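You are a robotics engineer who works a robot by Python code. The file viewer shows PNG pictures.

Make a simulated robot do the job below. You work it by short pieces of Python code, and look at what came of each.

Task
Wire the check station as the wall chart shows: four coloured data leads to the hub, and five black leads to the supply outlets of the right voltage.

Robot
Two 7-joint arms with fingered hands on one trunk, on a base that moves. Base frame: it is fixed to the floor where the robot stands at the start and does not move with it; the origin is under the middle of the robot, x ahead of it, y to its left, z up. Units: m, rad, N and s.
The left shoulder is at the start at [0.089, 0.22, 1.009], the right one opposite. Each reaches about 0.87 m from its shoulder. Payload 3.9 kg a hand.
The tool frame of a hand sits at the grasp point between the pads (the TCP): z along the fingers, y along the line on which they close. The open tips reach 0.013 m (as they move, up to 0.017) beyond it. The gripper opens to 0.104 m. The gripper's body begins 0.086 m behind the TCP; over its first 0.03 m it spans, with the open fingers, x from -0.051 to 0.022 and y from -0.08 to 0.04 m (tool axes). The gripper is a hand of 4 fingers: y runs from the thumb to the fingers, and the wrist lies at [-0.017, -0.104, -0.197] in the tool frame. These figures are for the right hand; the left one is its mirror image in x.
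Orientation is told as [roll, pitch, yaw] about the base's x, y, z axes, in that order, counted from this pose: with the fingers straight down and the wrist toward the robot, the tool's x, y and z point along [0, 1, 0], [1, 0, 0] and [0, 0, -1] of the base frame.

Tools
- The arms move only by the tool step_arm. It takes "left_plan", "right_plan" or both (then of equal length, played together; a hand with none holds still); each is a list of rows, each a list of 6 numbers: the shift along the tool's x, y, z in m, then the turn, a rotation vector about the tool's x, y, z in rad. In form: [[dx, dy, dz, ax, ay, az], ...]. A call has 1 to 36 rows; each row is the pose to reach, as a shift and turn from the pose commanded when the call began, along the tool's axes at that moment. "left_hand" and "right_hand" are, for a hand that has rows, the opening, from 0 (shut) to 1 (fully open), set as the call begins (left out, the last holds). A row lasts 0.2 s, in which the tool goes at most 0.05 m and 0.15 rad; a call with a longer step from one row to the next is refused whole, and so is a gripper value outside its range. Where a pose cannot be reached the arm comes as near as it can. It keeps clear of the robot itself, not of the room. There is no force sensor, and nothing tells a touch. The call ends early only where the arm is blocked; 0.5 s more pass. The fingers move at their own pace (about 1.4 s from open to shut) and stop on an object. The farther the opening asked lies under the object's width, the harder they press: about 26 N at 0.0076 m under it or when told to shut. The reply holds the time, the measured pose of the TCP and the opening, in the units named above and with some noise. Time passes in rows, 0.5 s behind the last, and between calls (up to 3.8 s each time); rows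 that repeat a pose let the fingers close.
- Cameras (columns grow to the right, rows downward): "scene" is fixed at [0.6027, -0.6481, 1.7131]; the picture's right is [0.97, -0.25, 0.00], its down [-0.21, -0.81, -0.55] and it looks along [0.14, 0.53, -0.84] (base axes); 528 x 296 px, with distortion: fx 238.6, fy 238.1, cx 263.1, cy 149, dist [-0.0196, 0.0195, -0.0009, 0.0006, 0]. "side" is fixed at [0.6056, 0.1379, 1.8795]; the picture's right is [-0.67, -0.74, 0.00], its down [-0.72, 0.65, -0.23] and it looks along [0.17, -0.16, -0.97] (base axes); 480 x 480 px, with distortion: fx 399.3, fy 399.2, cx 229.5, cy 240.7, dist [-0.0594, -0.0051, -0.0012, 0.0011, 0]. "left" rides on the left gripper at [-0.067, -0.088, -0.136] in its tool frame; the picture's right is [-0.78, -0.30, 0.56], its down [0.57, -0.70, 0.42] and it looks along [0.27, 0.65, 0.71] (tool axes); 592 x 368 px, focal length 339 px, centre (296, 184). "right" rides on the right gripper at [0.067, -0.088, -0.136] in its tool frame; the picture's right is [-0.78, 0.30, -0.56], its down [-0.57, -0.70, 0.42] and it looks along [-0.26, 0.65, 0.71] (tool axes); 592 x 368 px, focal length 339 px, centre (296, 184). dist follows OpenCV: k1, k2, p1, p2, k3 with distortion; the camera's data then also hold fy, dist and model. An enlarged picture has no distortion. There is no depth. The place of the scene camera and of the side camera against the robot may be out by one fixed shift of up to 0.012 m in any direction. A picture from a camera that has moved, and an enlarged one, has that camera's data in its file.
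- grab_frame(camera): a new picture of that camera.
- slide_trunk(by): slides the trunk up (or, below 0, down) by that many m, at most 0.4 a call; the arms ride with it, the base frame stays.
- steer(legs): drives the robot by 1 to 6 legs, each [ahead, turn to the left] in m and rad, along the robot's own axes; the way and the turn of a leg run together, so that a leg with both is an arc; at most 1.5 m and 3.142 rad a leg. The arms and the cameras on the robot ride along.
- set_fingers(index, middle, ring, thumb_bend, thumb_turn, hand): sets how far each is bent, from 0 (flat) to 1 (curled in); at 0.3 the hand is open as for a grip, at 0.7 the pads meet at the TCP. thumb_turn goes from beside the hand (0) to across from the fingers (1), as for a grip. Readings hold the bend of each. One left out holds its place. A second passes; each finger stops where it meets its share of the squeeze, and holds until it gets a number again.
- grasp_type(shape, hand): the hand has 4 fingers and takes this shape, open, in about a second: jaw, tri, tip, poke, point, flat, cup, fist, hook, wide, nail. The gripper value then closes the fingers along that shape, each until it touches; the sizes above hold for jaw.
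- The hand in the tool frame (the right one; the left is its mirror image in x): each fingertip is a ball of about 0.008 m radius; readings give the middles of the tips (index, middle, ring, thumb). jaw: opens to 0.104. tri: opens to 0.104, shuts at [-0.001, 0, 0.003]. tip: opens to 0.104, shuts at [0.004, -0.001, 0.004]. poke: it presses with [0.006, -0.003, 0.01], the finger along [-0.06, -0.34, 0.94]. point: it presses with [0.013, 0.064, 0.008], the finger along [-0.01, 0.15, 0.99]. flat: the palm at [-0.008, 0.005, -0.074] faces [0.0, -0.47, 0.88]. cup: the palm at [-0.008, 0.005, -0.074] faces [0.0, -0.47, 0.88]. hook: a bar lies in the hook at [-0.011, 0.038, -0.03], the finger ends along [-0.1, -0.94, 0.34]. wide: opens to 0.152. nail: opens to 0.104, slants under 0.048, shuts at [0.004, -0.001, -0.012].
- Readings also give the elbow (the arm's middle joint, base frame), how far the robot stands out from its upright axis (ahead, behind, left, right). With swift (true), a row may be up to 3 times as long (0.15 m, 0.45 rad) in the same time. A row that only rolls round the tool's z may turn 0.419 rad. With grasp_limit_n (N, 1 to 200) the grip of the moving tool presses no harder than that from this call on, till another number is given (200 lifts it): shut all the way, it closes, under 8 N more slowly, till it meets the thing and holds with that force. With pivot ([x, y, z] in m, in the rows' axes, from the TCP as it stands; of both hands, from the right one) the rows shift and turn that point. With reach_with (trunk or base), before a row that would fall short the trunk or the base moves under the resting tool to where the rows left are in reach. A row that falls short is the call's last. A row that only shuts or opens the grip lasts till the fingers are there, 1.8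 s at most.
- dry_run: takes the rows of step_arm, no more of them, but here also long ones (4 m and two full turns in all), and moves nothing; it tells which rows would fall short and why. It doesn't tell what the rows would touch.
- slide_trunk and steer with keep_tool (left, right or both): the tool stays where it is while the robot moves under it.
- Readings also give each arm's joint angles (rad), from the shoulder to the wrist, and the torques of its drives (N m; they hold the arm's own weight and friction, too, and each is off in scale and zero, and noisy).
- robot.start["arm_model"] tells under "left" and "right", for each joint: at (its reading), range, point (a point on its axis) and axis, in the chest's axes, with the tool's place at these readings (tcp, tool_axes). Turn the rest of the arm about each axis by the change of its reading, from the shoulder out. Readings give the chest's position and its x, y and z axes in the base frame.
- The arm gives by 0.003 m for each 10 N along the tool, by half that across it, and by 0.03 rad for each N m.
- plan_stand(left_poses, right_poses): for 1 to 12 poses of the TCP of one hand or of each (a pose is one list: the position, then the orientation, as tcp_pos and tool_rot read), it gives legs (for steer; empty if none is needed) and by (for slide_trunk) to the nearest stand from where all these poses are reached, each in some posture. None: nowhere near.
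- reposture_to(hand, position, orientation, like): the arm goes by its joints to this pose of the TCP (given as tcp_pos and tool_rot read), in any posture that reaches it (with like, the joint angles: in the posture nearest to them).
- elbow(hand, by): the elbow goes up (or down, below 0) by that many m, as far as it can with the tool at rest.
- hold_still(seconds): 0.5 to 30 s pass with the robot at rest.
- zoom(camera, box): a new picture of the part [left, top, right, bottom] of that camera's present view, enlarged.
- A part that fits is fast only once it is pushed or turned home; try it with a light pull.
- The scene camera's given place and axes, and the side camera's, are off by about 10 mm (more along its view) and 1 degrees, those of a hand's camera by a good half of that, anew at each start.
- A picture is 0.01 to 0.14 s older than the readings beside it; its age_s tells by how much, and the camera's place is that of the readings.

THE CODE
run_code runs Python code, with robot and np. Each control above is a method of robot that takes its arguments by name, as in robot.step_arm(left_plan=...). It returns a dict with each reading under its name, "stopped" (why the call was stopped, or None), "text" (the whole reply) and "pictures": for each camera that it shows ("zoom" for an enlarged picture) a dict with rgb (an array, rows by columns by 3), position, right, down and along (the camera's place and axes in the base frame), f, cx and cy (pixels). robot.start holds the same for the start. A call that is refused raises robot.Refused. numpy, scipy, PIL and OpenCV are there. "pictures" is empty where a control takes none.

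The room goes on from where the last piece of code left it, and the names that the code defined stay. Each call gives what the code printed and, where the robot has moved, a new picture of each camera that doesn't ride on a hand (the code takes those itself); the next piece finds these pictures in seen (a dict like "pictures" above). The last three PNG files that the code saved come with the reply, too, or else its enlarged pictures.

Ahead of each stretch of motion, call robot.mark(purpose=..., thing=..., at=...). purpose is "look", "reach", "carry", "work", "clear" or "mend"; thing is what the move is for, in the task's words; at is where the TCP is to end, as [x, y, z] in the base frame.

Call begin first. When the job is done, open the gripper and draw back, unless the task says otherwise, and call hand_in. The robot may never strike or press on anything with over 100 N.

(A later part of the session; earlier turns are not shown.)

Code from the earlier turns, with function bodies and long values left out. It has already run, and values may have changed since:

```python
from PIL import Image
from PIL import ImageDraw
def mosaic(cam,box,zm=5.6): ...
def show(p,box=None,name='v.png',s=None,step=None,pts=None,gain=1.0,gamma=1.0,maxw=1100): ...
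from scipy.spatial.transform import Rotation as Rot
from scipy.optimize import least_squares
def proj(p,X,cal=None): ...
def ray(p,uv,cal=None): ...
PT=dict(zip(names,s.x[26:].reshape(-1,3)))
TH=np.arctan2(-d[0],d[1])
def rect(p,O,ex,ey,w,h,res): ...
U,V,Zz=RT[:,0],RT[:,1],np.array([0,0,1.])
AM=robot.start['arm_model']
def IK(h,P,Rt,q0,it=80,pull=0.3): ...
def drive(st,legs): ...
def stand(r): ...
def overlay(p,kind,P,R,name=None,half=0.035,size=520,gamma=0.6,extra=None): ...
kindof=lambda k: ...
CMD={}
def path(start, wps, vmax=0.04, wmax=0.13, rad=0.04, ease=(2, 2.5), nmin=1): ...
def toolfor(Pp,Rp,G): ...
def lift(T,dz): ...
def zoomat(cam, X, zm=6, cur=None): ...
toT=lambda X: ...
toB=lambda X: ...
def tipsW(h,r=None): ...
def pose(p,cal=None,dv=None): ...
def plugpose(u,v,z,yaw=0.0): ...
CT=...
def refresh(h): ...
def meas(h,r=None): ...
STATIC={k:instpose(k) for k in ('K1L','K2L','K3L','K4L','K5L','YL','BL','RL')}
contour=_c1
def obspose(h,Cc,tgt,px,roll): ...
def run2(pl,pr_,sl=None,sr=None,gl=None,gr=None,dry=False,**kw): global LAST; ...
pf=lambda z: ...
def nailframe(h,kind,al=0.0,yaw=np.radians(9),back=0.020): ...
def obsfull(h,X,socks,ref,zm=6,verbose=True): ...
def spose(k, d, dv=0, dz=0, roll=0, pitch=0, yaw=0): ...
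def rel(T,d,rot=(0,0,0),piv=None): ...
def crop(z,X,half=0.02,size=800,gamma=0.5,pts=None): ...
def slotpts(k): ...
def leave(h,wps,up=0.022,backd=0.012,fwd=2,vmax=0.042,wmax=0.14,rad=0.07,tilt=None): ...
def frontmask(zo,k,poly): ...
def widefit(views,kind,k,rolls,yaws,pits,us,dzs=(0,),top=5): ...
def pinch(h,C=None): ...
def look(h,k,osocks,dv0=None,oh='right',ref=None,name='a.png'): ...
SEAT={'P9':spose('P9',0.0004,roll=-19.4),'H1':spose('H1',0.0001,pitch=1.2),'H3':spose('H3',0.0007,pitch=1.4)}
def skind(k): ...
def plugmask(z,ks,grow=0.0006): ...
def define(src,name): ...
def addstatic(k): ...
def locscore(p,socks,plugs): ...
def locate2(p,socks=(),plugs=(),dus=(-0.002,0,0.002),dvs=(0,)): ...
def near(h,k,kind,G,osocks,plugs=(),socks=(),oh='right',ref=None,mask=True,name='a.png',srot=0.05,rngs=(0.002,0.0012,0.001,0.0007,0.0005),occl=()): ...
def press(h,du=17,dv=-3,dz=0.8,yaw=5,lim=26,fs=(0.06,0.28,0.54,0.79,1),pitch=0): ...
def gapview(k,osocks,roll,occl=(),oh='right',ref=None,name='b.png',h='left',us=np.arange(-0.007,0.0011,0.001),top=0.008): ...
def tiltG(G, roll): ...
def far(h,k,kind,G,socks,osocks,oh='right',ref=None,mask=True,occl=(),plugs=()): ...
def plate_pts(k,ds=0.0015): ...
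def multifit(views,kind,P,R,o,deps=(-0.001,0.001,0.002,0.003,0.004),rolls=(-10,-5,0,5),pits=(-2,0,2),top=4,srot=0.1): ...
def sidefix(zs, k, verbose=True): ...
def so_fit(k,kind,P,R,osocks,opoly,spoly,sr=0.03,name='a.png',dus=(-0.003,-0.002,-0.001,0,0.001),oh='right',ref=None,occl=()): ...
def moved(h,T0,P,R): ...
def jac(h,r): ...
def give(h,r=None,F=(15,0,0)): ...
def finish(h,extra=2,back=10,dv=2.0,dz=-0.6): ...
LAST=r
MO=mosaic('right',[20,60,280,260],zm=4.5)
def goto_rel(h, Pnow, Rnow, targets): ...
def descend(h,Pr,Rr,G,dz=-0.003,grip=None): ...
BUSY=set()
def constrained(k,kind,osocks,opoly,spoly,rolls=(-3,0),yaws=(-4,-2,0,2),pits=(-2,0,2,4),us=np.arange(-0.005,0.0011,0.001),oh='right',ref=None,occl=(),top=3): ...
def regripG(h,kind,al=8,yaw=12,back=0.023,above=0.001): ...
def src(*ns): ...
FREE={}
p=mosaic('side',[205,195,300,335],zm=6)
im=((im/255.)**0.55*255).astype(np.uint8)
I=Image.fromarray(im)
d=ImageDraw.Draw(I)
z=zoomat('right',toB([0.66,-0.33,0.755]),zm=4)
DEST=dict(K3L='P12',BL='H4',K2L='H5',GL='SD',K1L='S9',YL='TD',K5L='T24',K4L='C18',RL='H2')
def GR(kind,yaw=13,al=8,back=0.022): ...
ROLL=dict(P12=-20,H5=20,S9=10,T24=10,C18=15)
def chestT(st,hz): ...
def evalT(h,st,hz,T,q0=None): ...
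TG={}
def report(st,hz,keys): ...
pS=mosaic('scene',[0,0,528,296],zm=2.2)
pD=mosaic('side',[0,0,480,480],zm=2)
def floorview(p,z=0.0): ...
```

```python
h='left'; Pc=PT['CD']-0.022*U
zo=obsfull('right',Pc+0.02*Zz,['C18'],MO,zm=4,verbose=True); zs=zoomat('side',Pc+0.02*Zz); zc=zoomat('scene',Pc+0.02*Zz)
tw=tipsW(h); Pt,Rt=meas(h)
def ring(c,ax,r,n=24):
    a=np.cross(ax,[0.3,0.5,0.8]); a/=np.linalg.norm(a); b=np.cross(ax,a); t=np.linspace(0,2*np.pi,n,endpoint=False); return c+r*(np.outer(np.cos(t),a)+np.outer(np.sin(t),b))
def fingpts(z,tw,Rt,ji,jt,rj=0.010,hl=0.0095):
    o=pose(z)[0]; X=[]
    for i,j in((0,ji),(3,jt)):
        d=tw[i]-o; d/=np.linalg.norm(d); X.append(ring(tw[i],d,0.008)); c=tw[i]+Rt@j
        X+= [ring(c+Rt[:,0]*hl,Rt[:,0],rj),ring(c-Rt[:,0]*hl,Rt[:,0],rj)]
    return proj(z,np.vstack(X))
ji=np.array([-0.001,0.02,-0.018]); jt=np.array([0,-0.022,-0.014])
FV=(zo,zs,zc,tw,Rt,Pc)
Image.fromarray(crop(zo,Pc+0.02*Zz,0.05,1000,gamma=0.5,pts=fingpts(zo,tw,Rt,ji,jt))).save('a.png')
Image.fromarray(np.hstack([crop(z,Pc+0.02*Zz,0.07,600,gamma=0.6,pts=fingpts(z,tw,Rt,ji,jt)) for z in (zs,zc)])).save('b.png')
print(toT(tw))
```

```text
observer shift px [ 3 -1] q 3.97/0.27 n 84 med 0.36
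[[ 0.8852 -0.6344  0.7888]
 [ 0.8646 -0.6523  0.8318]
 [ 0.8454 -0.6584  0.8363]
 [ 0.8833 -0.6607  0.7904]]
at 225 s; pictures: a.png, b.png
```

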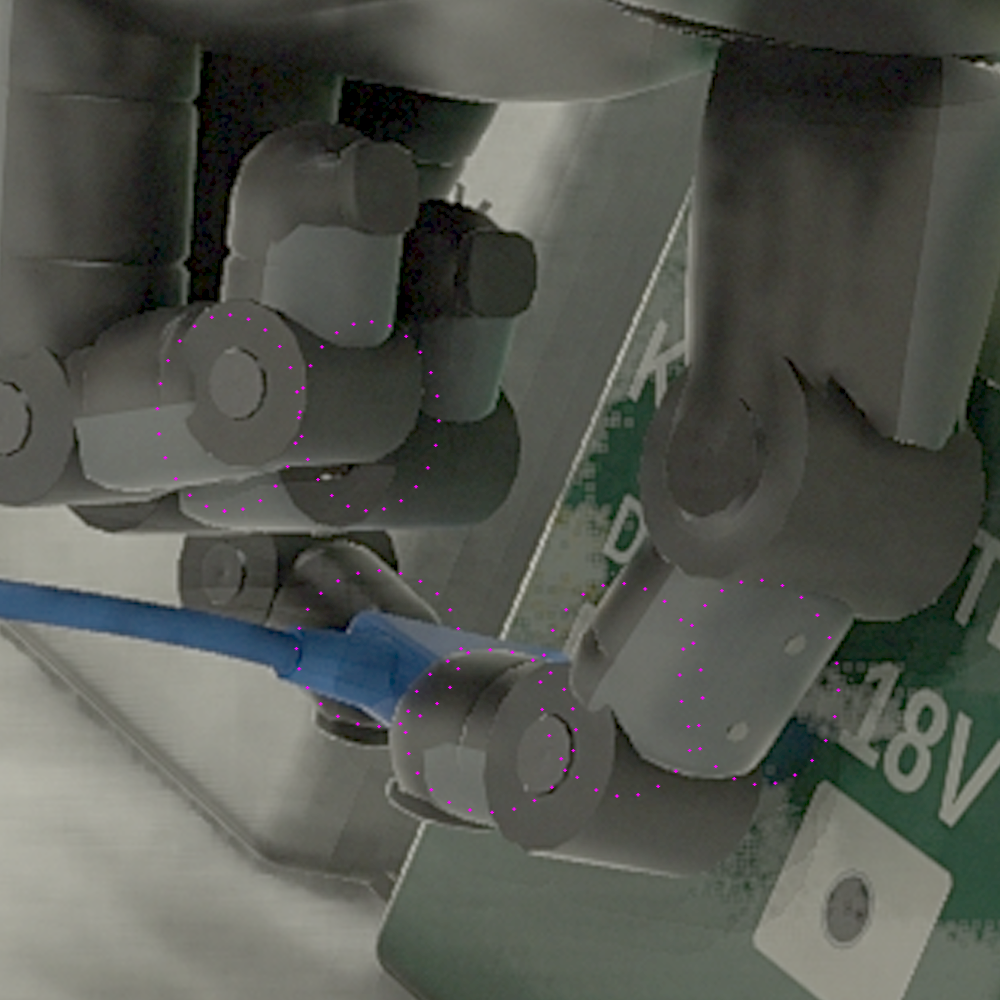

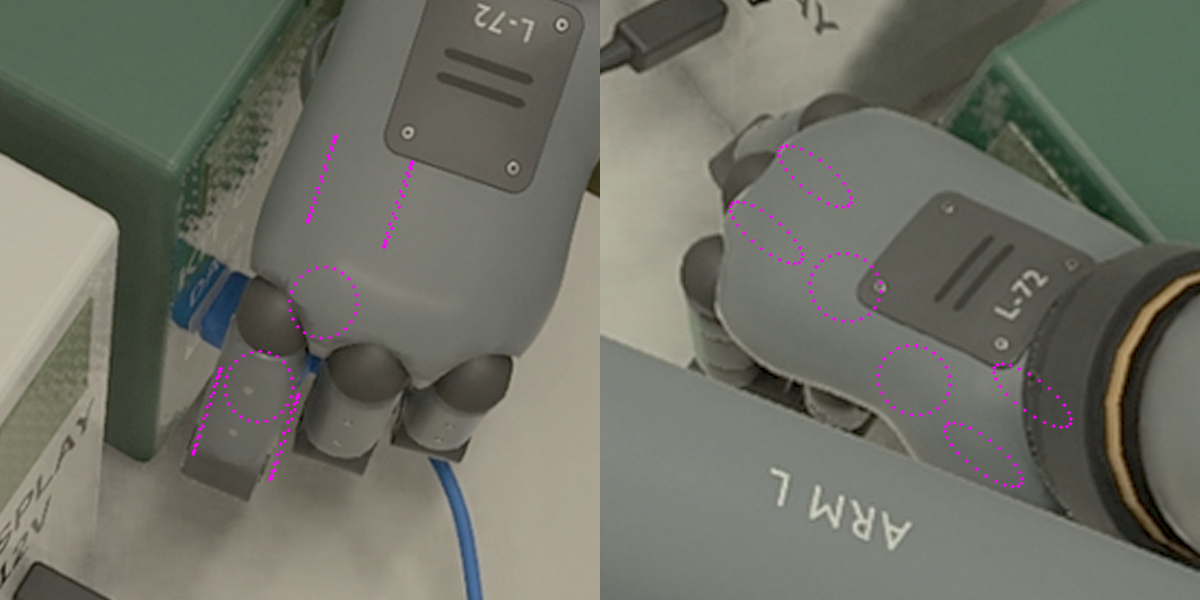

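```python
def unc(z,X,half,size,px):
    o=pose(z)[0]; sc=z['f']/((X-o)@pose(z)[1][:,2]); m=proj(z,X); hh=half*sc; return m-hh+np.array(px)*2*hh/size
zo,zs,zc,tw,Rt,Pc=FV; X0=Pc+0.02*Zz
def onplane(px,xoff,base):
    o,d=ray(zo,unc(zo,X0,0.05,1000,px)); n=Rt[:,0]; t=((base+n*xoff)-o)@n/(d@n); return o+t*d
bt=onplane((467,731),0,tw[3]); print('thumb ball',toT(bt),'vs',toT(tw[3]))
for nm,px,xo,b in(('thumb DIP',(547,755),0.0105,bt),('thumb PIP',(722,465),0.0115,bt),('index DIP',(228,577),0.009,tw[0])):
    for dx in(-0.001,0,0.001):
        Xh=onplane(px,xo+dx,b); print(nm,np.round(Rt.T@(Xh-b)*1e3,1),np.round(toT(Xh-b)*1e3,1))
Image.fromarray(crop(zo,Pc+0.004*Zz,0.03,1000,gamma=0.4)).save('a.png')
```

```text
thumb ball [ 0.8827 -0.6579  0.789 ] vs [ 0.8833 -0.6607  0.7904]
thumb DIP [  9.5 -18.7  -5.9] [ -4.8 -20.6   5.4]
thumb DIP [ 10.5 -19.6  -6.4] [ -5.6 -21.7   5.7]
thumb DIP [ 11.5 -20.4  -6.8] [ -6.4 -22.8   6. ]
thumb PIP [ 10.5 -29.7 -39.7] [ -7.2 -31.4  39.1]
thumb PIP [ 11.5 -30.5 -40.1] [ -8.  -32.5  39.4]
thumb PIP [ 12.5 -31.3 -40.4] [ -8.7 -33.5  39.6]
index DIP [ 8.  14.4 -2.2] [-11.8  11.7   0.7]
index DIP [ 9.  13.4 -2.6] [-12.5  10.5   1. ]
index DIP [10.  12.4 -3. ] [-13.3   9.3   1.3]
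at 225 s; pictures: a.png
```

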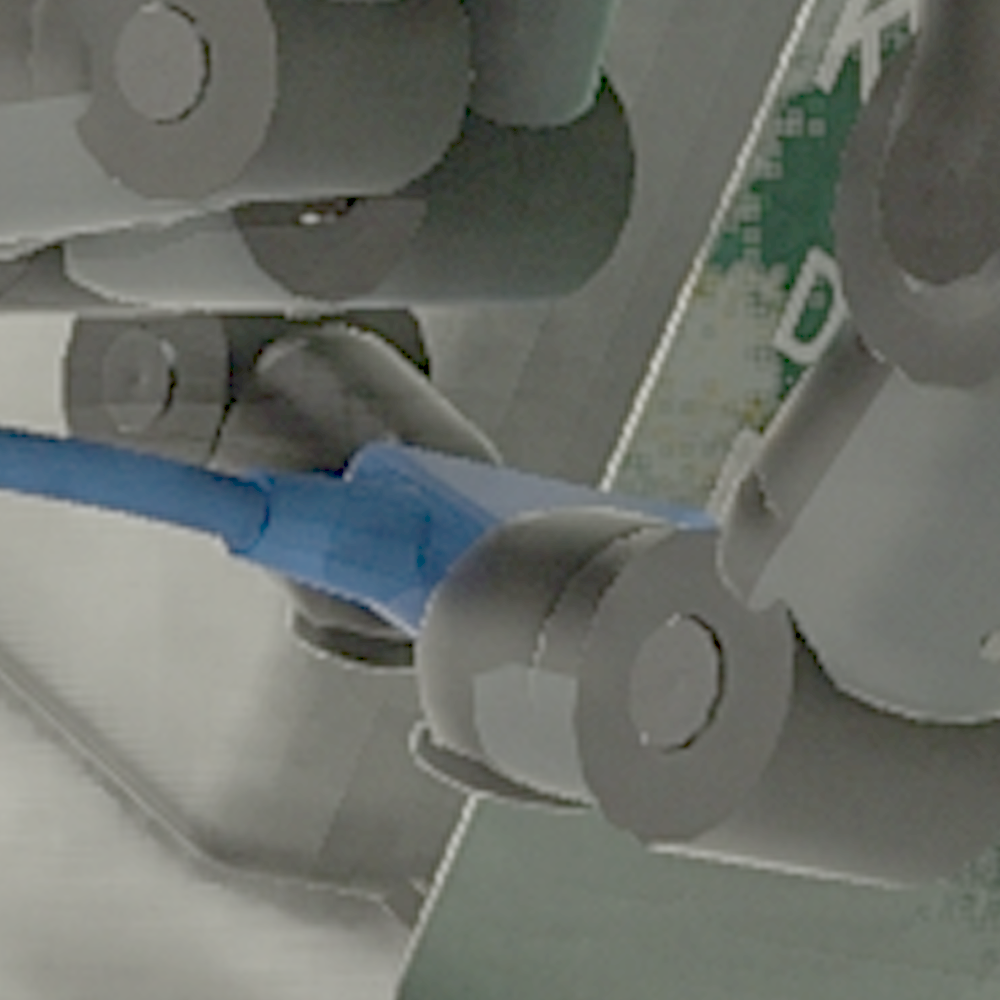

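```python
pr0=refresh('right'); tR=np.array(LAST['right_fingertips']); PtR,RtR=meas('right')
mR=mosaic('right',[230,60,592,368],zm=2.4)
show(mR,name='a.png',gamma=0.5,pts={'i':proj(mR,PtR+RtR@tR[0]),'t':proj(mR,PtR+RtR@tR[3])})
zs=zoomat('side',PtR+RtR@np.array([0,0,-0.03])); show(zs,name='b.png',gamma=0.5,pts={'i':proj(zs,PtR+RtR@tR[0]),'t':proj(zs,PtR+RtR@tR[3])})
print(np.round(RtR.T@(pose(zs)[0]-PtR),3))
```

```text
[ 0.869  1.041 -0.161]
at 225 s; pictures: a.png, b.png
```

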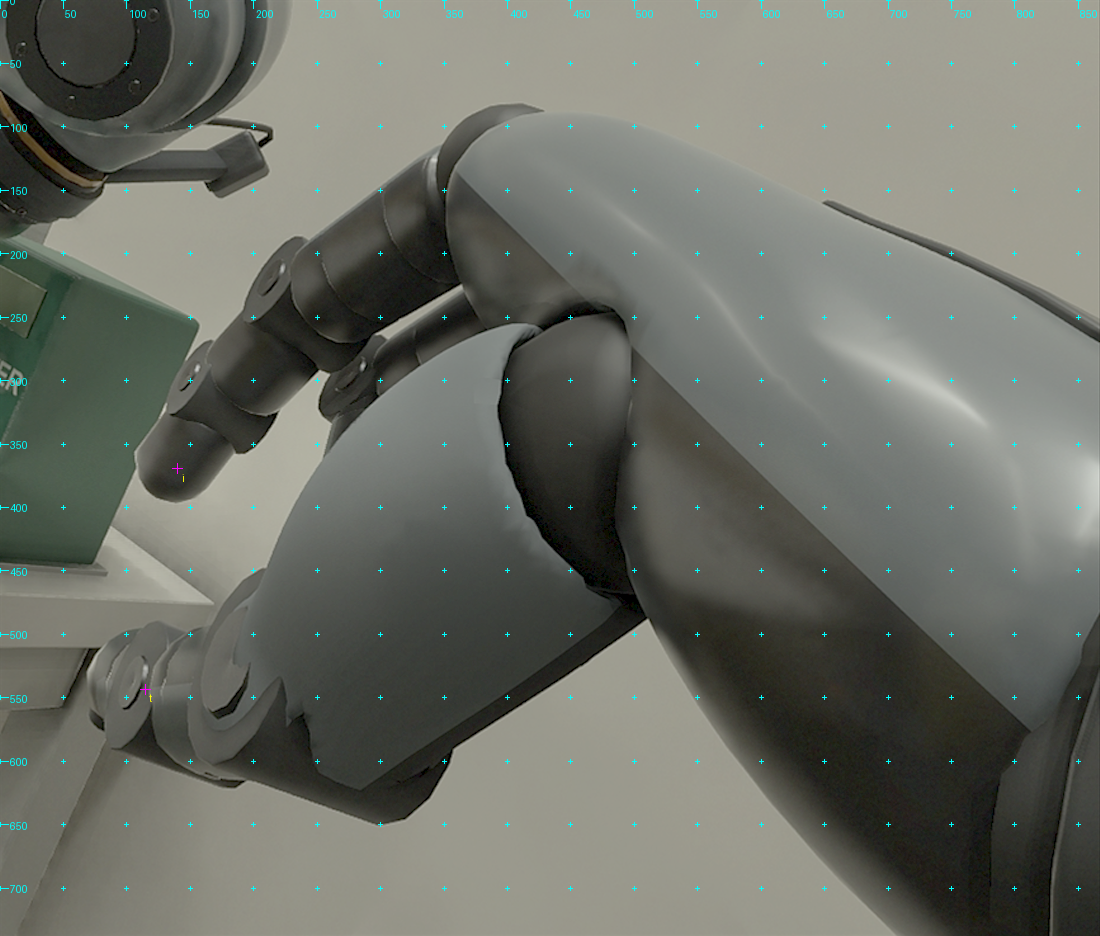

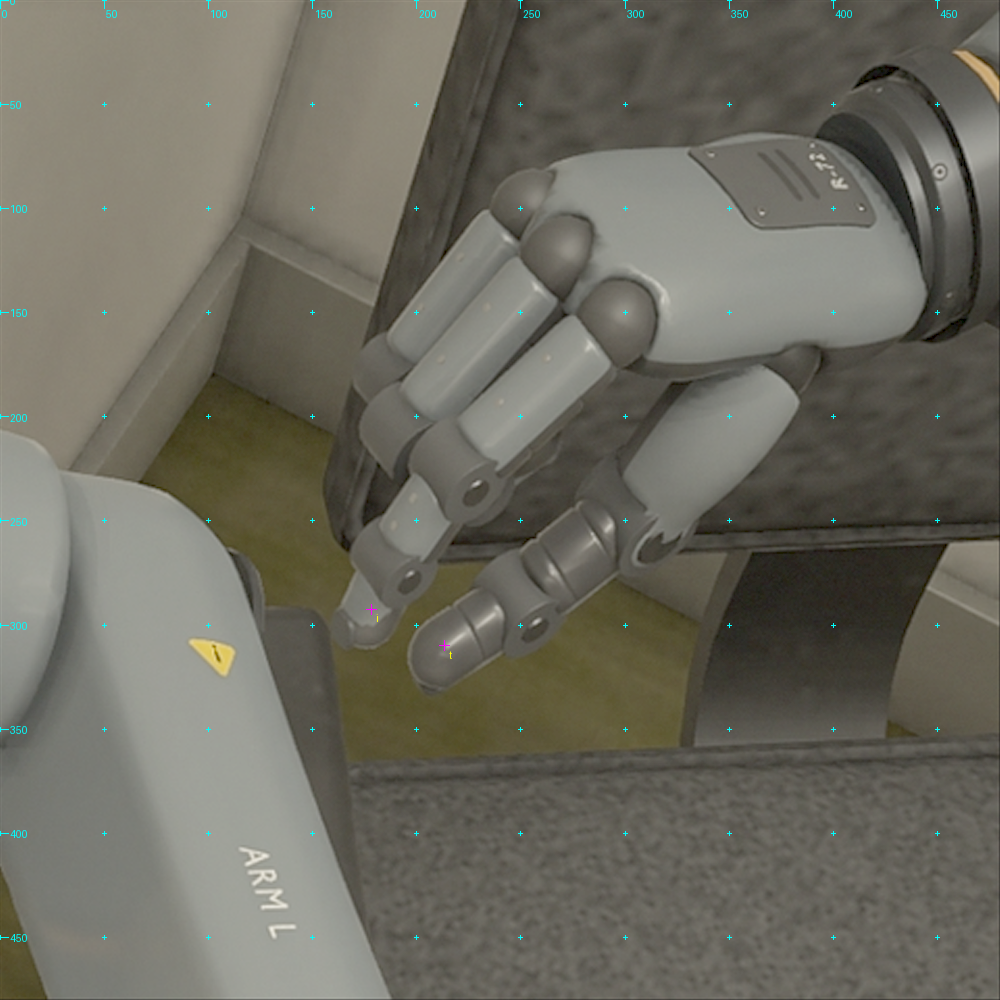

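```python
def tri2(a,b):
    A=np.zeros((3,3)); y=np.zeros(3)
    for o,d in(a,b): d=d/np.linalg.norm(d); M=np.eye(3)-np.outer(d,d); A+=M; y+=M@o
    X=np.linalg.solve(A,y); return X,np.linalg.norm(np.cross(X-a[0],a[1]/np.linalg.norm(a[1])))
off=np.array([1.5,-5.5])
for nm,a,b,i in(('iDIP',(151,296),(196,278),0),('iPIP',(215,218),(228,236),0),('tDIP',(104,537),(257,301),3),('tPIP',(178,522),(315,262),3),('iball',(139,364),(176,298),0)):
    X,e=tri2(ray(mR,np.array(a,float)),ray(zs,np.array(b)+off)); print(nm,np.round((RtR.T@(X-PtR)-tR[i])*1e3,1),round(e*1e3,1))
print('index ball radius',32.5/mR['f']*np.linalg.norm(PtR+RtR@tR[0]-mR['position'])*np.cos(np.radians(5)),'thumb',17/zs['f']*np.linalg.norm(PtR-pose(zs)[0]), zs['f'])
```

```text
iDIP [  9.1   9.3 -13.9] 0.7
iPIP [ 11.6  16.  -38.3] 0.6
tDIP [ 10.1  -8.8 -19.6] 1.1
tPIP [ 14.2 -16.8 -51.6] 0.9
iball [0.7 1.4 0.2] 0.0
index ball radius 0.0074490383817527985 thumb 0.010387883066161781 2235.1
at 225 s; pictures: none, as the robot has not moved
```

```python
define('''def tipframe(h,kind,al=6,yaw=14,back=0.022,r=0.008):
    sg=1 if h=='right' else -1; R=nailframe(h,kind,np.radians(al),np.radians(yaw))[1]; mid=np.array([sg*0.004,0.0,0.0033])+OFF[h]
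    return mid+back*R[:,0]+(DIM[kind][2]/2-r)*R[:,2],R
''','tipframe')
SL_=(0.21,0.12,26)
for roll in(-35,-25,-15,-5,5):
    TO=obspose('left',(0.71,0.56,1.08),(0.9,0.03,0.79),(390,184),roll)
    q,e,m,el=evalT('left',SL_,1.22,TO,[0.77,0.28,-0.18,0.7,1.87,-1.3,-1.45]); print(roll,'tcp',toT(TO[0]),'e %.4f m %.2f'%(e,m.min()),np.round(q,2),np.round(el,2))
for k,s in DEST.items():
    G_=tipframe('right',kindof(k),al=8); TG[k]=toolfor(*FREE[k],G_); TG[s]=rel(toolfor(*spose(s,0),G_),[10,0,0],(0,0,-4)); TG[s+'f']=toolfor(*spose(s,0.065),G_)
report(SL_,1.22,list(TG))
```

```text
-35 tcp [0.7707 0.4512 0.9548] e 0.0000 m 0.48 [ 1.09  0.32 -0.25  0.52  1.69 -1.52 -0.36] [0.42 0.5  1.13]
-25 tcp [0.7801 0.4524 0.9587] e 0.0064 m 0.44 [ 1.12  0.28 -0.13  0.47  1.58 -1.56 -0.54] [0.45 0.48 1.17]
-15 tcp [0.7889 0.4527 0.9639] e 0.0117 m 0.11 [ 1.32  0.25 -0.12  0.14  1.57 -1.56 -0.85] [0.44 0.49 1.14]
-5 tcp [0.7968 0.4519 0.9704] e 0.0145 m 0.44 [ 1.09  0.28 -0.12  0.62  1.57 -1.57 -0.77] [0.45 0.48 1.17]
5 tcp [0.8035 0.4503 0.9779] e 0.0175 m 0.42 [ 1.16  0.27 -0.13  0.53  1.58 -1.59 -0.97] [0.45 0.48 1.19]
stand (0.21, 0.12, 26) 1.22
  K3L  e 0.0000 m 0.25 j4 [-0.85  0.65 -0.26  2.26 -0.25 -0.86  1.3 ] [ 0.25 -0.27  1.06]
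  P12  e 0.0000 m 0.35 j6 [ 0.23  0.65  0.16  1.1  -0.01 -1.65  2.05] [ 0.53 -0.17  1.01]
  BL   e 0.0000 m 0.27 j1 [-0.88  0.5  -0.04  2.23 -0.04 -0.79  1.01] [ 0.22 -0.24  1.05]
  H4   e 0.0000 m 0.21 j6 [ 0.25  0.61  0.    1.22  0.03 -1.79  2.21] [ 0.53 -0.15  1.  ]
  K2L  e 0.0000 m 0.57 j4 [-0.05  0.64 -0.66  1.95 -0.14 -1.3   1.56] [ 0.45 -0.19  0.98]
  H5   e 0.0000 m 0.26 j6 [ 0.24  0.62  0.06  1.19  0.01 -1.75  2.15] [ 0.53 -0.16  1.  ]
  GL   e 0.0000 m 0.67 j4 [-0.17  0.86 -0.3   1.84  0.43 -0.82  0.79] [ 0.45 -0.25  1.02]
  SD   e 0.0000 m 0.12 j6 [ 0.9   0.24 -0.69  0.69  0.43 -1.89  2.79] [0.61 0.05 1.06]
  K1L  e 0.0000 m 0.62 j4 [-0.04  0.72 -0.55  1.89 -0.02 -1.19  1.48] [ 0.46 -0.21  0.99]
  S9   e 0.0000 m 0.05 j6 [ 0.75  0.3  -0.52  0.88  0.25 -1.96  2.71] [0.59 0.01 1.03]
  YL   e 0.0000 m 0.43 j4 [-0.46  0.59 -0.29  2.08 -0.21 -1.25  1.56] [ 0.34 -0.23  0.99]
  TD   e 0.0000 m 0.03 j6 [ 0.55  0.4  -0.36  1.11  0.12 -1.98  2.57] [ 0.57 -0.05  1.01]
  K5L  e 0.0000 m 0.25 j4 [-0.61  0.7  -0.74  2.27 -0.58 -1.25  1.73] [ 0.31 -0.26  1.02]
  T24  e 0.0000 m 0.04 j6 [ 0.47  0.45 -0.29  1.18  0.09 -1.96  2.5 ] [ 0.56 -0.07  1.  ]
  K4L  e 0.0000 m 0.29 j4 [-0.64  0.52 -0.59  2.23 -0.57 -1.37  1.81] [ 0.27 -0.23  1.01]
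  C18  e 0.1355 m 0.08 j4 [ 0.41  1.14 -1.25  0.12  1.63 -0.87  1.6 ] [ 0.56 -0.26  1.13]
  RL   e 0.0000 m 0.09 j1 [-1.07  0.69 -0.38  2.31 -0.59 -0.81  1.62] [ 0.21 -0.28  1.11]
  H2   e 0.0000 m 0.14 j6 [ 0.3   0.57 -0.1   1.25  0.05 -1.87  2.31] [ 0.54 -0.13  1.  ]
  P12f e 0.0000 m 0.30 j6 [-0.04  0.49  0.31  1.49 -0.14 -1.71  1.93] [ 0.45 -0.17  0.97]
  H4f  e 0.0000 m 0.15 j6 [-0.01  0.49  0.11  1.59 -0.1  -1.85  2.12] [ 0.45 -0.16  0.97]
  H5f  e 0.0000 m 0.21 j6 [-0.03  0.49  0.19  1.56 -0.12 -1.8   2.05] [ 0.45 -0.17  0.97]
  SDf  e 0.0278 m 0.00 j6 [ 0.69  0.43 -0.83  1.29  0.59 -2.01  3.  ] [ 0.59 -0.03  1.03]
  S9f  e 0.0280 m 0.00 j6 [ 0.6   0.56 -0.81  1.43  0.6  -2.01  2.99] [ 0.59 -0.07  1.02]
  TDf  e 0.0302 m 0.00 j6 [ 0.37  0.65 -0.6   1.58  0.43 -2.01  2.82] [ 0.55 -0.13  1.01]
  T24f e 0.0258 m 0.00 j6 [ 0.23  0.56 -0.39  1.6   0.18 -2.01  2.61] [ 0.52 -0.13  0.98]
  C18f e 0.0993 m 0.15 j4 [ 0.3   1.17 -1.05  0.18  1.56 -0.83  1.49] [ 0.53 -0.27  1.13]
  H2f  e 0.0000 m 0.06 j6 [ 0.04  0.49 -0.03  1.61 -0.07 -1.94  2.25] [ 0.47 -0.15  0.97]
at 225 s; pictures: none, as the robot has not moved
```

```python
SL_=(0.21,0.12,25)
TO=obspose('left',(0.68,0.52,1.07),(0.9,0.03,0.79),(385,184),-28)
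q,e,m,el=evalT('left',SL_,1.22,TO,[0.77,0.28,-0.18,0.7,1.87,-1.3,-1.45]); print('tcp',toT(TO[0]),'e %.4f m %.2f'%(e,m.min()),np.round(q,2),np.round(el,2))
Rc=TO[1]@CT['left'][1]; oc=TO[0]+TO[1]@CT['left'][0]
for k in list(DEST.values())+list(DEST):
    X=PT[k] if k in PT else FREE[k][0]; qq=(X-oc)@Rc; print(k,np.round([296+339*qq[0]/qq[2],184+339*qq[1]/qq[2]]),end='; ')
S0=stand(LAST); S0d=(S0[0],S0[1],np.degrees(S0[2])); print(S0d)
def rebase(T,sa,sb):
    oa,Ra=chestT(sa,0); ob,Rb=chestT(sb,0); Rr=Rb@Ra.T; return ob+Rr@(T[0]-oa),Rr@T[1]
Gk=tipframe('right','k',al=8); Th3=lift(toolfor(*FREE['K3L'],Gk),0.022)
TRr=rebase(rel(Th3,[50,70,110]),SL_,S0d); TRl=rebase(TO,SL_,S0d); print(toT(TRl[0]),toT(TRr[0]))
C=CMD['left']
W1=rel(C,[-70,0,85],(0,0,-28)); W2=rel(C,[-130,-40,140],(0,0,-105))
pl=leave('left',[W1,W2,TRl],wmax=0.145)
pr_=path(meas('right'),[TRr],wmax=0.10,vmax=0.03)
print(len(pl),len(pr_))
d=run2(pl,pr_,sl=C,dry=True); print(d['text'][:900])
def err(x): 
    s=drive(S0,[[-0.02,x[0]],[x[1],0],[0.10,x[2]]]); return s-np.array([SL_[0],SL_[1],np.radians(SL_[2])])
x=least_squares(err,[2,0.6,-1.1]).x; LEGS=[[-0.02,float(x[0])],[float(x[1]),0.0],[0.10,float(x[2])]]; print(LEGS,[drive(S0,LEGS[:i]) for i in(1,2,3)])
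```

```text
tcp [0.7538 0.4164 0.9474] e 0.0000 m 0.70 [ 0.8   0.47 -0.41  1.09  1.83 -1.31 -0.22] [0.36 0.53 1.07]
P12 [464. 158.]; H4 [447. 163.]; H5 [453. 161.]; SD [335. 197.]; S9 [355. 191.]; TD [387. 181.]; T24 [401. 177.]; C18 [519. 141.]; H2 [433. 167.]; K3L [537. 308.]; BL [535. 283.]; K2L [411. 293.]; GL [416. 232.]; K1L [401. 258.]; YL [470. 259.]; K5L [557. 385.]; K4L [536. 341.]; RL [595. 357.]; (np.float64(0.22199018869969894), np.float64(-0.6058552270312373), np.float64(-26.266911118852857))
[ 0.7935 -0.8446  0.9474] [ 0.4339 -1.0335  0.8928]
29 22
every row is in reach
left fingertips at the last pose, as now bent (base frame): [[1.0, -0.609, 0.959], [1.031, -0.57, 0.968], [1.044, -0.56, 0.956], [0.992, -0.586, 0.95]]
right fingertips at the last pose, as now bent (base frame): [[0.713, -0.89, 0.889], [0.679, -0.893, 0.936], [0.663, -0.905, 0.942], [0.677, -0.866, 0.89]]
[[-0.02, 2.0994529363215744], [0.6556255542209922, 0.0], [0.1, -1.204676539970302]] [array([ 0.2083, -0.6151,  1.641 ]), array([0.1623, 0.0389, 1.641 ]), array([0.21  , 0.12  , 0.4363])]
at 225 s; pictures: scene, side
```

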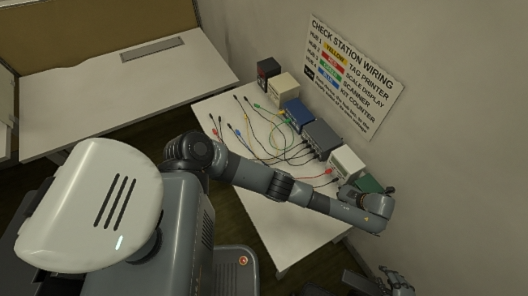

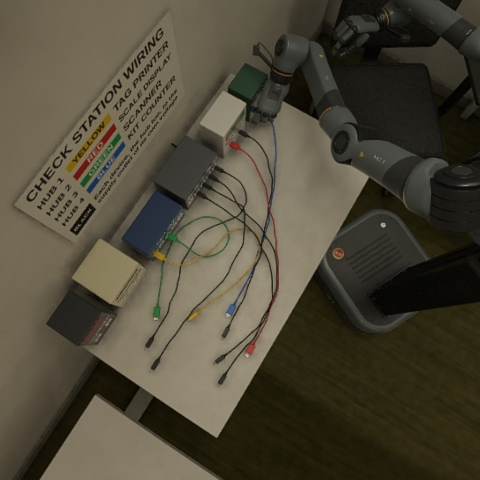

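```python
robot.mark(purpose='clear',thing='blue data lead in the kit counter',at=[float(x) for x in TRl[0]])
r=run2(pl,pr_,sl=C,gl=0.28,gr=0.22)
zs=zoomat('side',PT['CD']); zc=zoomat('scene',PT['CD'])
Pn,Rn=widefit([zs,zc],'d','CD',(-3,0),(-2,0,2),(-2,0,2),np.arange(-0.003,0.0011,0.001),top=2)
Image.fromarray(np.hstack([overlay(z,'d',Pn,Rn,half=0.035,size=500,gamma=0.55) for z in (zs,zc)])).save('a.png')
```

```text
[left] stopped None t 231.2 err [ 0.4 -3.5 -0.4] [ 0.76  0.23 -0.03  1.07  1.43 -1.52 -0.22] 0.0307
[right] stopped None t 231.2 err [-0.8 -2.5 -1.8] [-0.48  0.3  -0.21  2.5  -0.17 -1.46  0.86] 0.0234
  cand [ 0.2 -0.2  0.2] [0.6 0.1 0.1] 141 0.99 score 7.24
  cand [ 0.2 -0.2  0.2] [0.1 0.1 0.1] 137 0.99 score 7.22
at 231 s; pictures: scene, side, a.png
```

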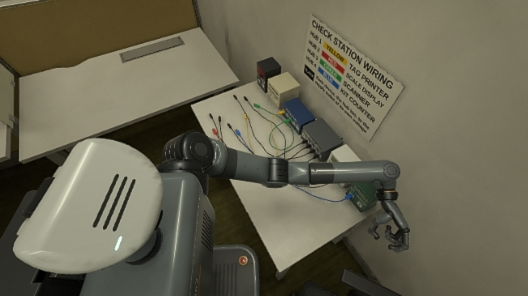

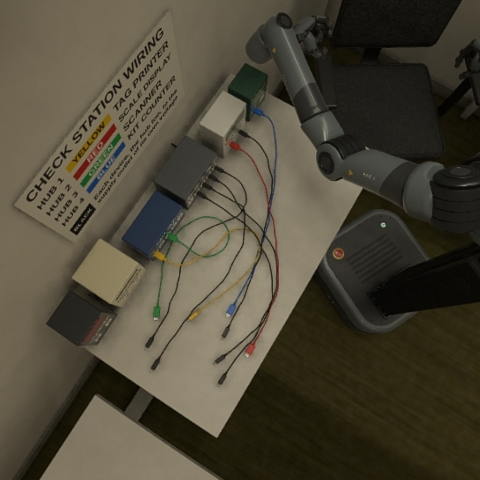

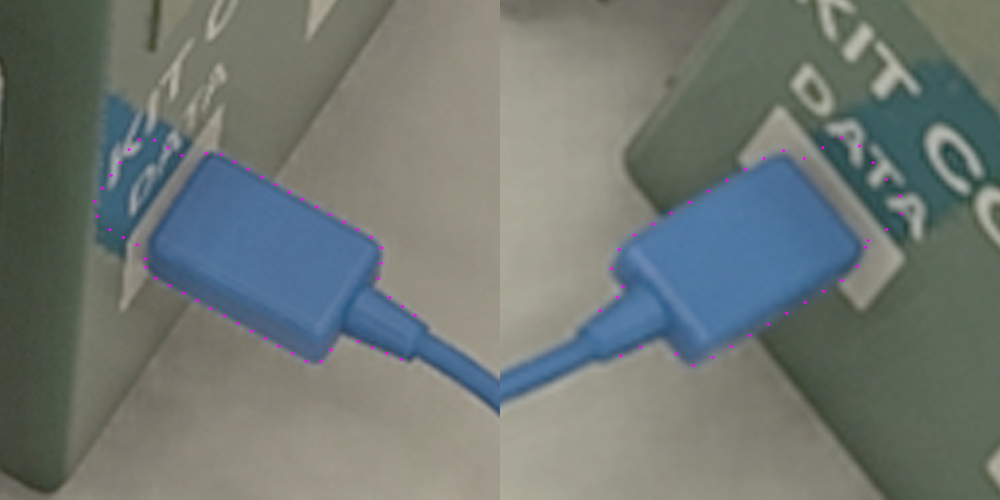

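```python
SEAT['CD']=(Pn,Rn); addstatic('CD')
print(LAST['stands out'],toT(LAST['right_elbow']),toT(LAST['left_elbow']))
S0=stand(LAST); x=least_squares(err,[2,0.6,-1.1]).x; LEGS=[[-0.02,float(x[0])],[float(x[1]),0.0],[0.10,float(x[2])]]; print(LEGS)
robot.mark(purpose='reach',thing='black lead of the scale display (free end)',at=[float(x) for x in rel(Th3,[50,70,110])[0]])
r=robot.steer(legs=LEGS); LAST=r; print(r['stopped'],r['clock'],stand(r),np.degrees(stand(r)[2]),r['chest position'])
for h in('left','right'): refresh(h); CMD[h]=meas(h); print(h,toT(meas(h)[0]),r[h+'_joint angles'])
pl_=robot.grab_frame(camera='left')['pictures']['left']; Image.fromarray(((pl_['rgb']/255.)**0.7*255).astype(np.uint8)).resize((1184,736),Image.BICUBIC).save('a.png')
```

```text
[0.713, 0.235, 0.318, 0.36] [ 0.0478 -0.8511  0.9661] [ 0.6046 -0.5105  1.0355]
[[-0.02, 2.0961590214233645], [0.6557287969422659, 0.0], [0.1, -1.2018925283594855]]
None 243.1 [0.2172 0.1259 0.4406] 25.24395011841427 [0.1758, 0.1792, 1.2204]
left [0.762  0.4253 0.9462] [0.752, 0.23, -0.035, 1.073, 1.429, -1.518, -0.215]
right [0.6852 0.0258 0.8913] [-0.482, 0.295, -0.208, 2.505, -0.166, -1.464, 0.852]
at 243 s; pictures: scene, side, a.png
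```

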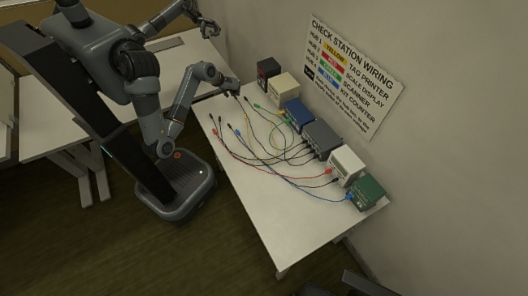

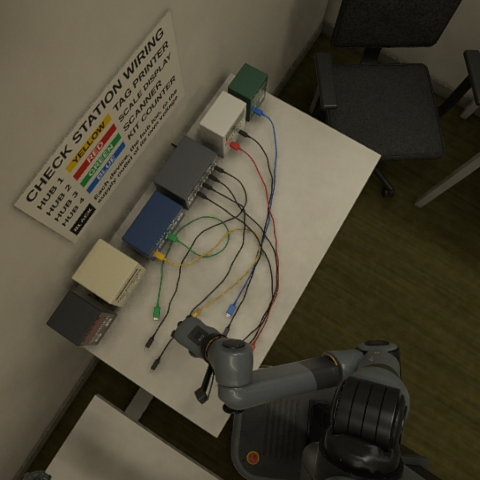

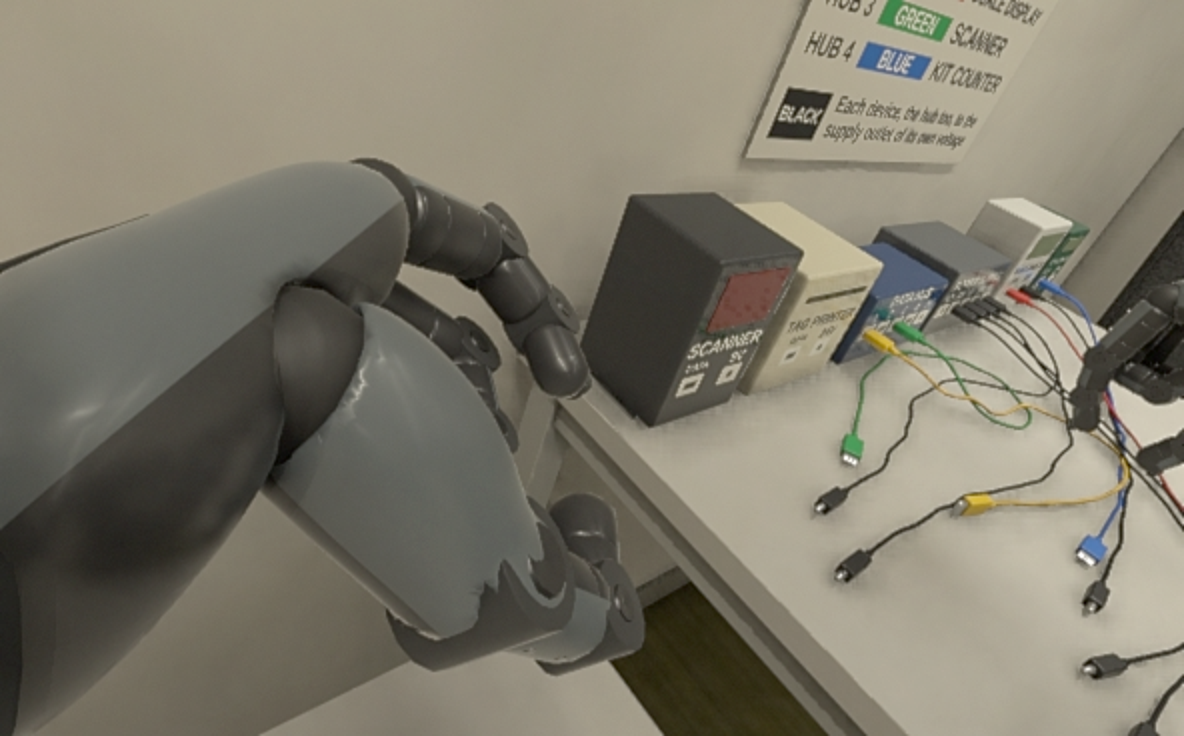

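```python
print(list(STATIC), list(SEAT), BUSY)
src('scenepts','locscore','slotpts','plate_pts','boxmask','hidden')
MLf=mosaic('left',[300,90,560,230],zm=5)
locate2(MLf,['SD','S9','TD','T24','H4','H5','P12'],[n for n in STATIC],dus=(-0.003,0,0.003),dvs=(-0.003,0,0.003))
```

```text
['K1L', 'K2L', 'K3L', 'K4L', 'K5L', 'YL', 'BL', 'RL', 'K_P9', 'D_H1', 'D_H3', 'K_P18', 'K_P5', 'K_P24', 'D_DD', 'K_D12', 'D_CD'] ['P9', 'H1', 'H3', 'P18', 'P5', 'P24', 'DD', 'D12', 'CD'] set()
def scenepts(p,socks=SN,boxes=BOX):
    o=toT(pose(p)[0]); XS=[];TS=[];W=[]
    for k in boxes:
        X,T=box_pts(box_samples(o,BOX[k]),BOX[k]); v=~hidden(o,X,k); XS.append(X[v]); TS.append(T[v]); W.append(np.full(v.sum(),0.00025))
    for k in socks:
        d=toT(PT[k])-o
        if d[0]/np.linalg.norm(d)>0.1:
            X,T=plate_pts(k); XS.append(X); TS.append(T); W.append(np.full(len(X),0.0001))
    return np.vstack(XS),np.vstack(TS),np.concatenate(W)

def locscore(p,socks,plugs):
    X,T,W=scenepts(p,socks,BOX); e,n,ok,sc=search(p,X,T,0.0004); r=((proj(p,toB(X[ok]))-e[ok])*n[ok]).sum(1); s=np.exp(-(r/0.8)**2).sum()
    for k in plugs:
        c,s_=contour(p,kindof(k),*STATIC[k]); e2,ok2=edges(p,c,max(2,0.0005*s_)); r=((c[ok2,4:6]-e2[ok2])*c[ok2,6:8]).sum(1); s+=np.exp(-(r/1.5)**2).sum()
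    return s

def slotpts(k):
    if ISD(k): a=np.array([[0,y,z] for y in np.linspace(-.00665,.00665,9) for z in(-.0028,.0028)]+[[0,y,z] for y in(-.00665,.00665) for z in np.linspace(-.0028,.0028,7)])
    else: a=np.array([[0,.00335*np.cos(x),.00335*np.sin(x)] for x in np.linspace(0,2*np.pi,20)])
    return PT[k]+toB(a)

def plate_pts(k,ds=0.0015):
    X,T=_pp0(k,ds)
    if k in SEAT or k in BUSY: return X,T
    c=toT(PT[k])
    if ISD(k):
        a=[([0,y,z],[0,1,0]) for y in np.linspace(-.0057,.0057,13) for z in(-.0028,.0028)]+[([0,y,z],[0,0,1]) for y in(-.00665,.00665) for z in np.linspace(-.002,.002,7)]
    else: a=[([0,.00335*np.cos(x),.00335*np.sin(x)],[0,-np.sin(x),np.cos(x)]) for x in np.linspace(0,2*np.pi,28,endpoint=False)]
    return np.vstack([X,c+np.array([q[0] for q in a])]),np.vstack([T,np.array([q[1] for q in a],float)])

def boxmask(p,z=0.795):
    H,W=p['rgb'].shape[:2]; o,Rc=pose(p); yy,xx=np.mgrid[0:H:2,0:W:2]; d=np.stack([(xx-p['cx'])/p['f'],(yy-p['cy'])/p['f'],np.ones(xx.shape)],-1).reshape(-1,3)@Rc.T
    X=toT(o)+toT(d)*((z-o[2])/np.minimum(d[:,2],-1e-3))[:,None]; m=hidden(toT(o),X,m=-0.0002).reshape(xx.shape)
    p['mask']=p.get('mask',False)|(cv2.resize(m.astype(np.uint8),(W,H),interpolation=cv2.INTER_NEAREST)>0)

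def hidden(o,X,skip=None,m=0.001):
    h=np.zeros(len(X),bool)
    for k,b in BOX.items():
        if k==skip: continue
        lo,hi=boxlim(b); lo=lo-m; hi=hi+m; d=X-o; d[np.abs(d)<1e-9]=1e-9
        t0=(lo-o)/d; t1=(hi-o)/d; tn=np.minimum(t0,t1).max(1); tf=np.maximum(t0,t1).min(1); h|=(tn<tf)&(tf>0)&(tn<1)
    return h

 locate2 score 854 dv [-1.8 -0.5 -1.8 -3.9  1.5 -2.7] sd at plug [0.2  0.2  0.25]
at 243 s; pictures: 1713_zoom.png, 1714_zoom.png, 1715_zoom.png
```

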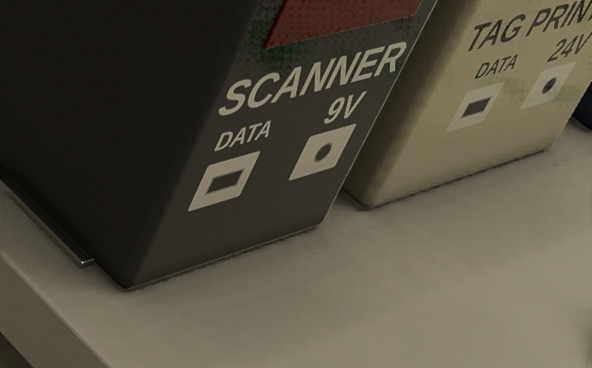

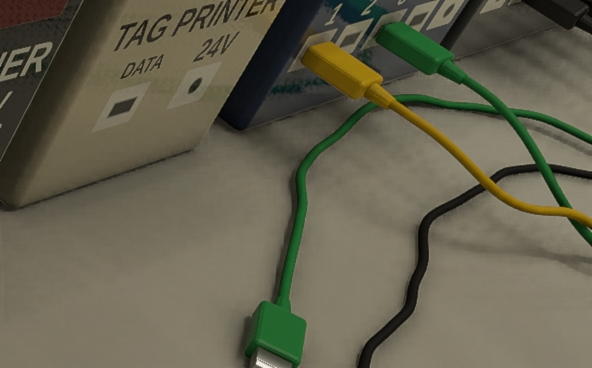

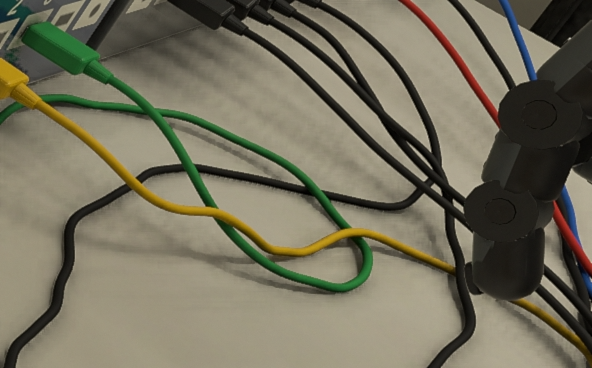

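```python
for k in ['K1L','K2L','K3L','K4L','K5L','YL','BL','RL']: STATIC.pop(k,None)
for k in FREE:
    if k!='YL': STATIC[k]=FREE[k]
MLf=mosaic('left',[295,90,560,330],zm=5)
locate2(MLf,['SD','S9','TD','T24','H2','H4','H5','P12'],['D_H1','D_H3','K_P24','D_DD','D_CD','GL','K1L','K2L','BL','K3L'],dus=(-0.003,0,0.003),dvs=(-0.003,0,0.003))
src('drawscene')
pts=np.vstack([proj(MLf,slotpts(k)) for k in DEST.values()]+[contour(MLf,kindof(k),*STATIC[k])[0][::2,4:6] for k in ['D_H1','D_H3','K_P24','D_DD','D_CD']])
Image.fromarray(crop(MLf,PT['H4'],0.075,1000,gamma=0.6,pts=pts)).save('a.png'); Image.fromarray(crop(MLf,PT['TD']+0.04*V,0.085,1000,gamma=0.6,pts=pts)).save('b.png')
Pt,Rt=meas('right'); z=mosaic('left',[520,130,592,260],zm=6); show(z,name='c.png',gamma=0.45)
```

```text
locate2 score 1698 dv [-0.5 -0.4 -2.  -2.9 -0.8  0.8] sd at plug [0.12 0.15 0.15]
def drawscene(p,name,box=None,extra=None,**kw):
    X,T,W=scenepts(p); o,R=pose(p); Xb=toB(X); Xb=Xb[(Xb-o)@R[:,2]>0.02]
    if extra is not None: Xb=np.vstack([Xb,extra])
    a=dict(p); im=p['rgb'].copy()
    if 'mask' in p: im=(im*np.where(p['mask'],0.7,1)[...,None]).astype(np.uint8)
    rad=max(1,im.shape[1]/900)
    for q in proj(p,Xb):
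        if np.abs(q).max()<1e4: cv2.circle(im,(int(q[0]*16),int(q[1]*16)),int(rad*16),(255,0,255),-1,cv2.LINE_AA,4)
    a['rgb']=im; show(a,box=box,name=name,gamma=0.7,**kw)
at 243 s; pictures: a.png, b.png, c.png
```

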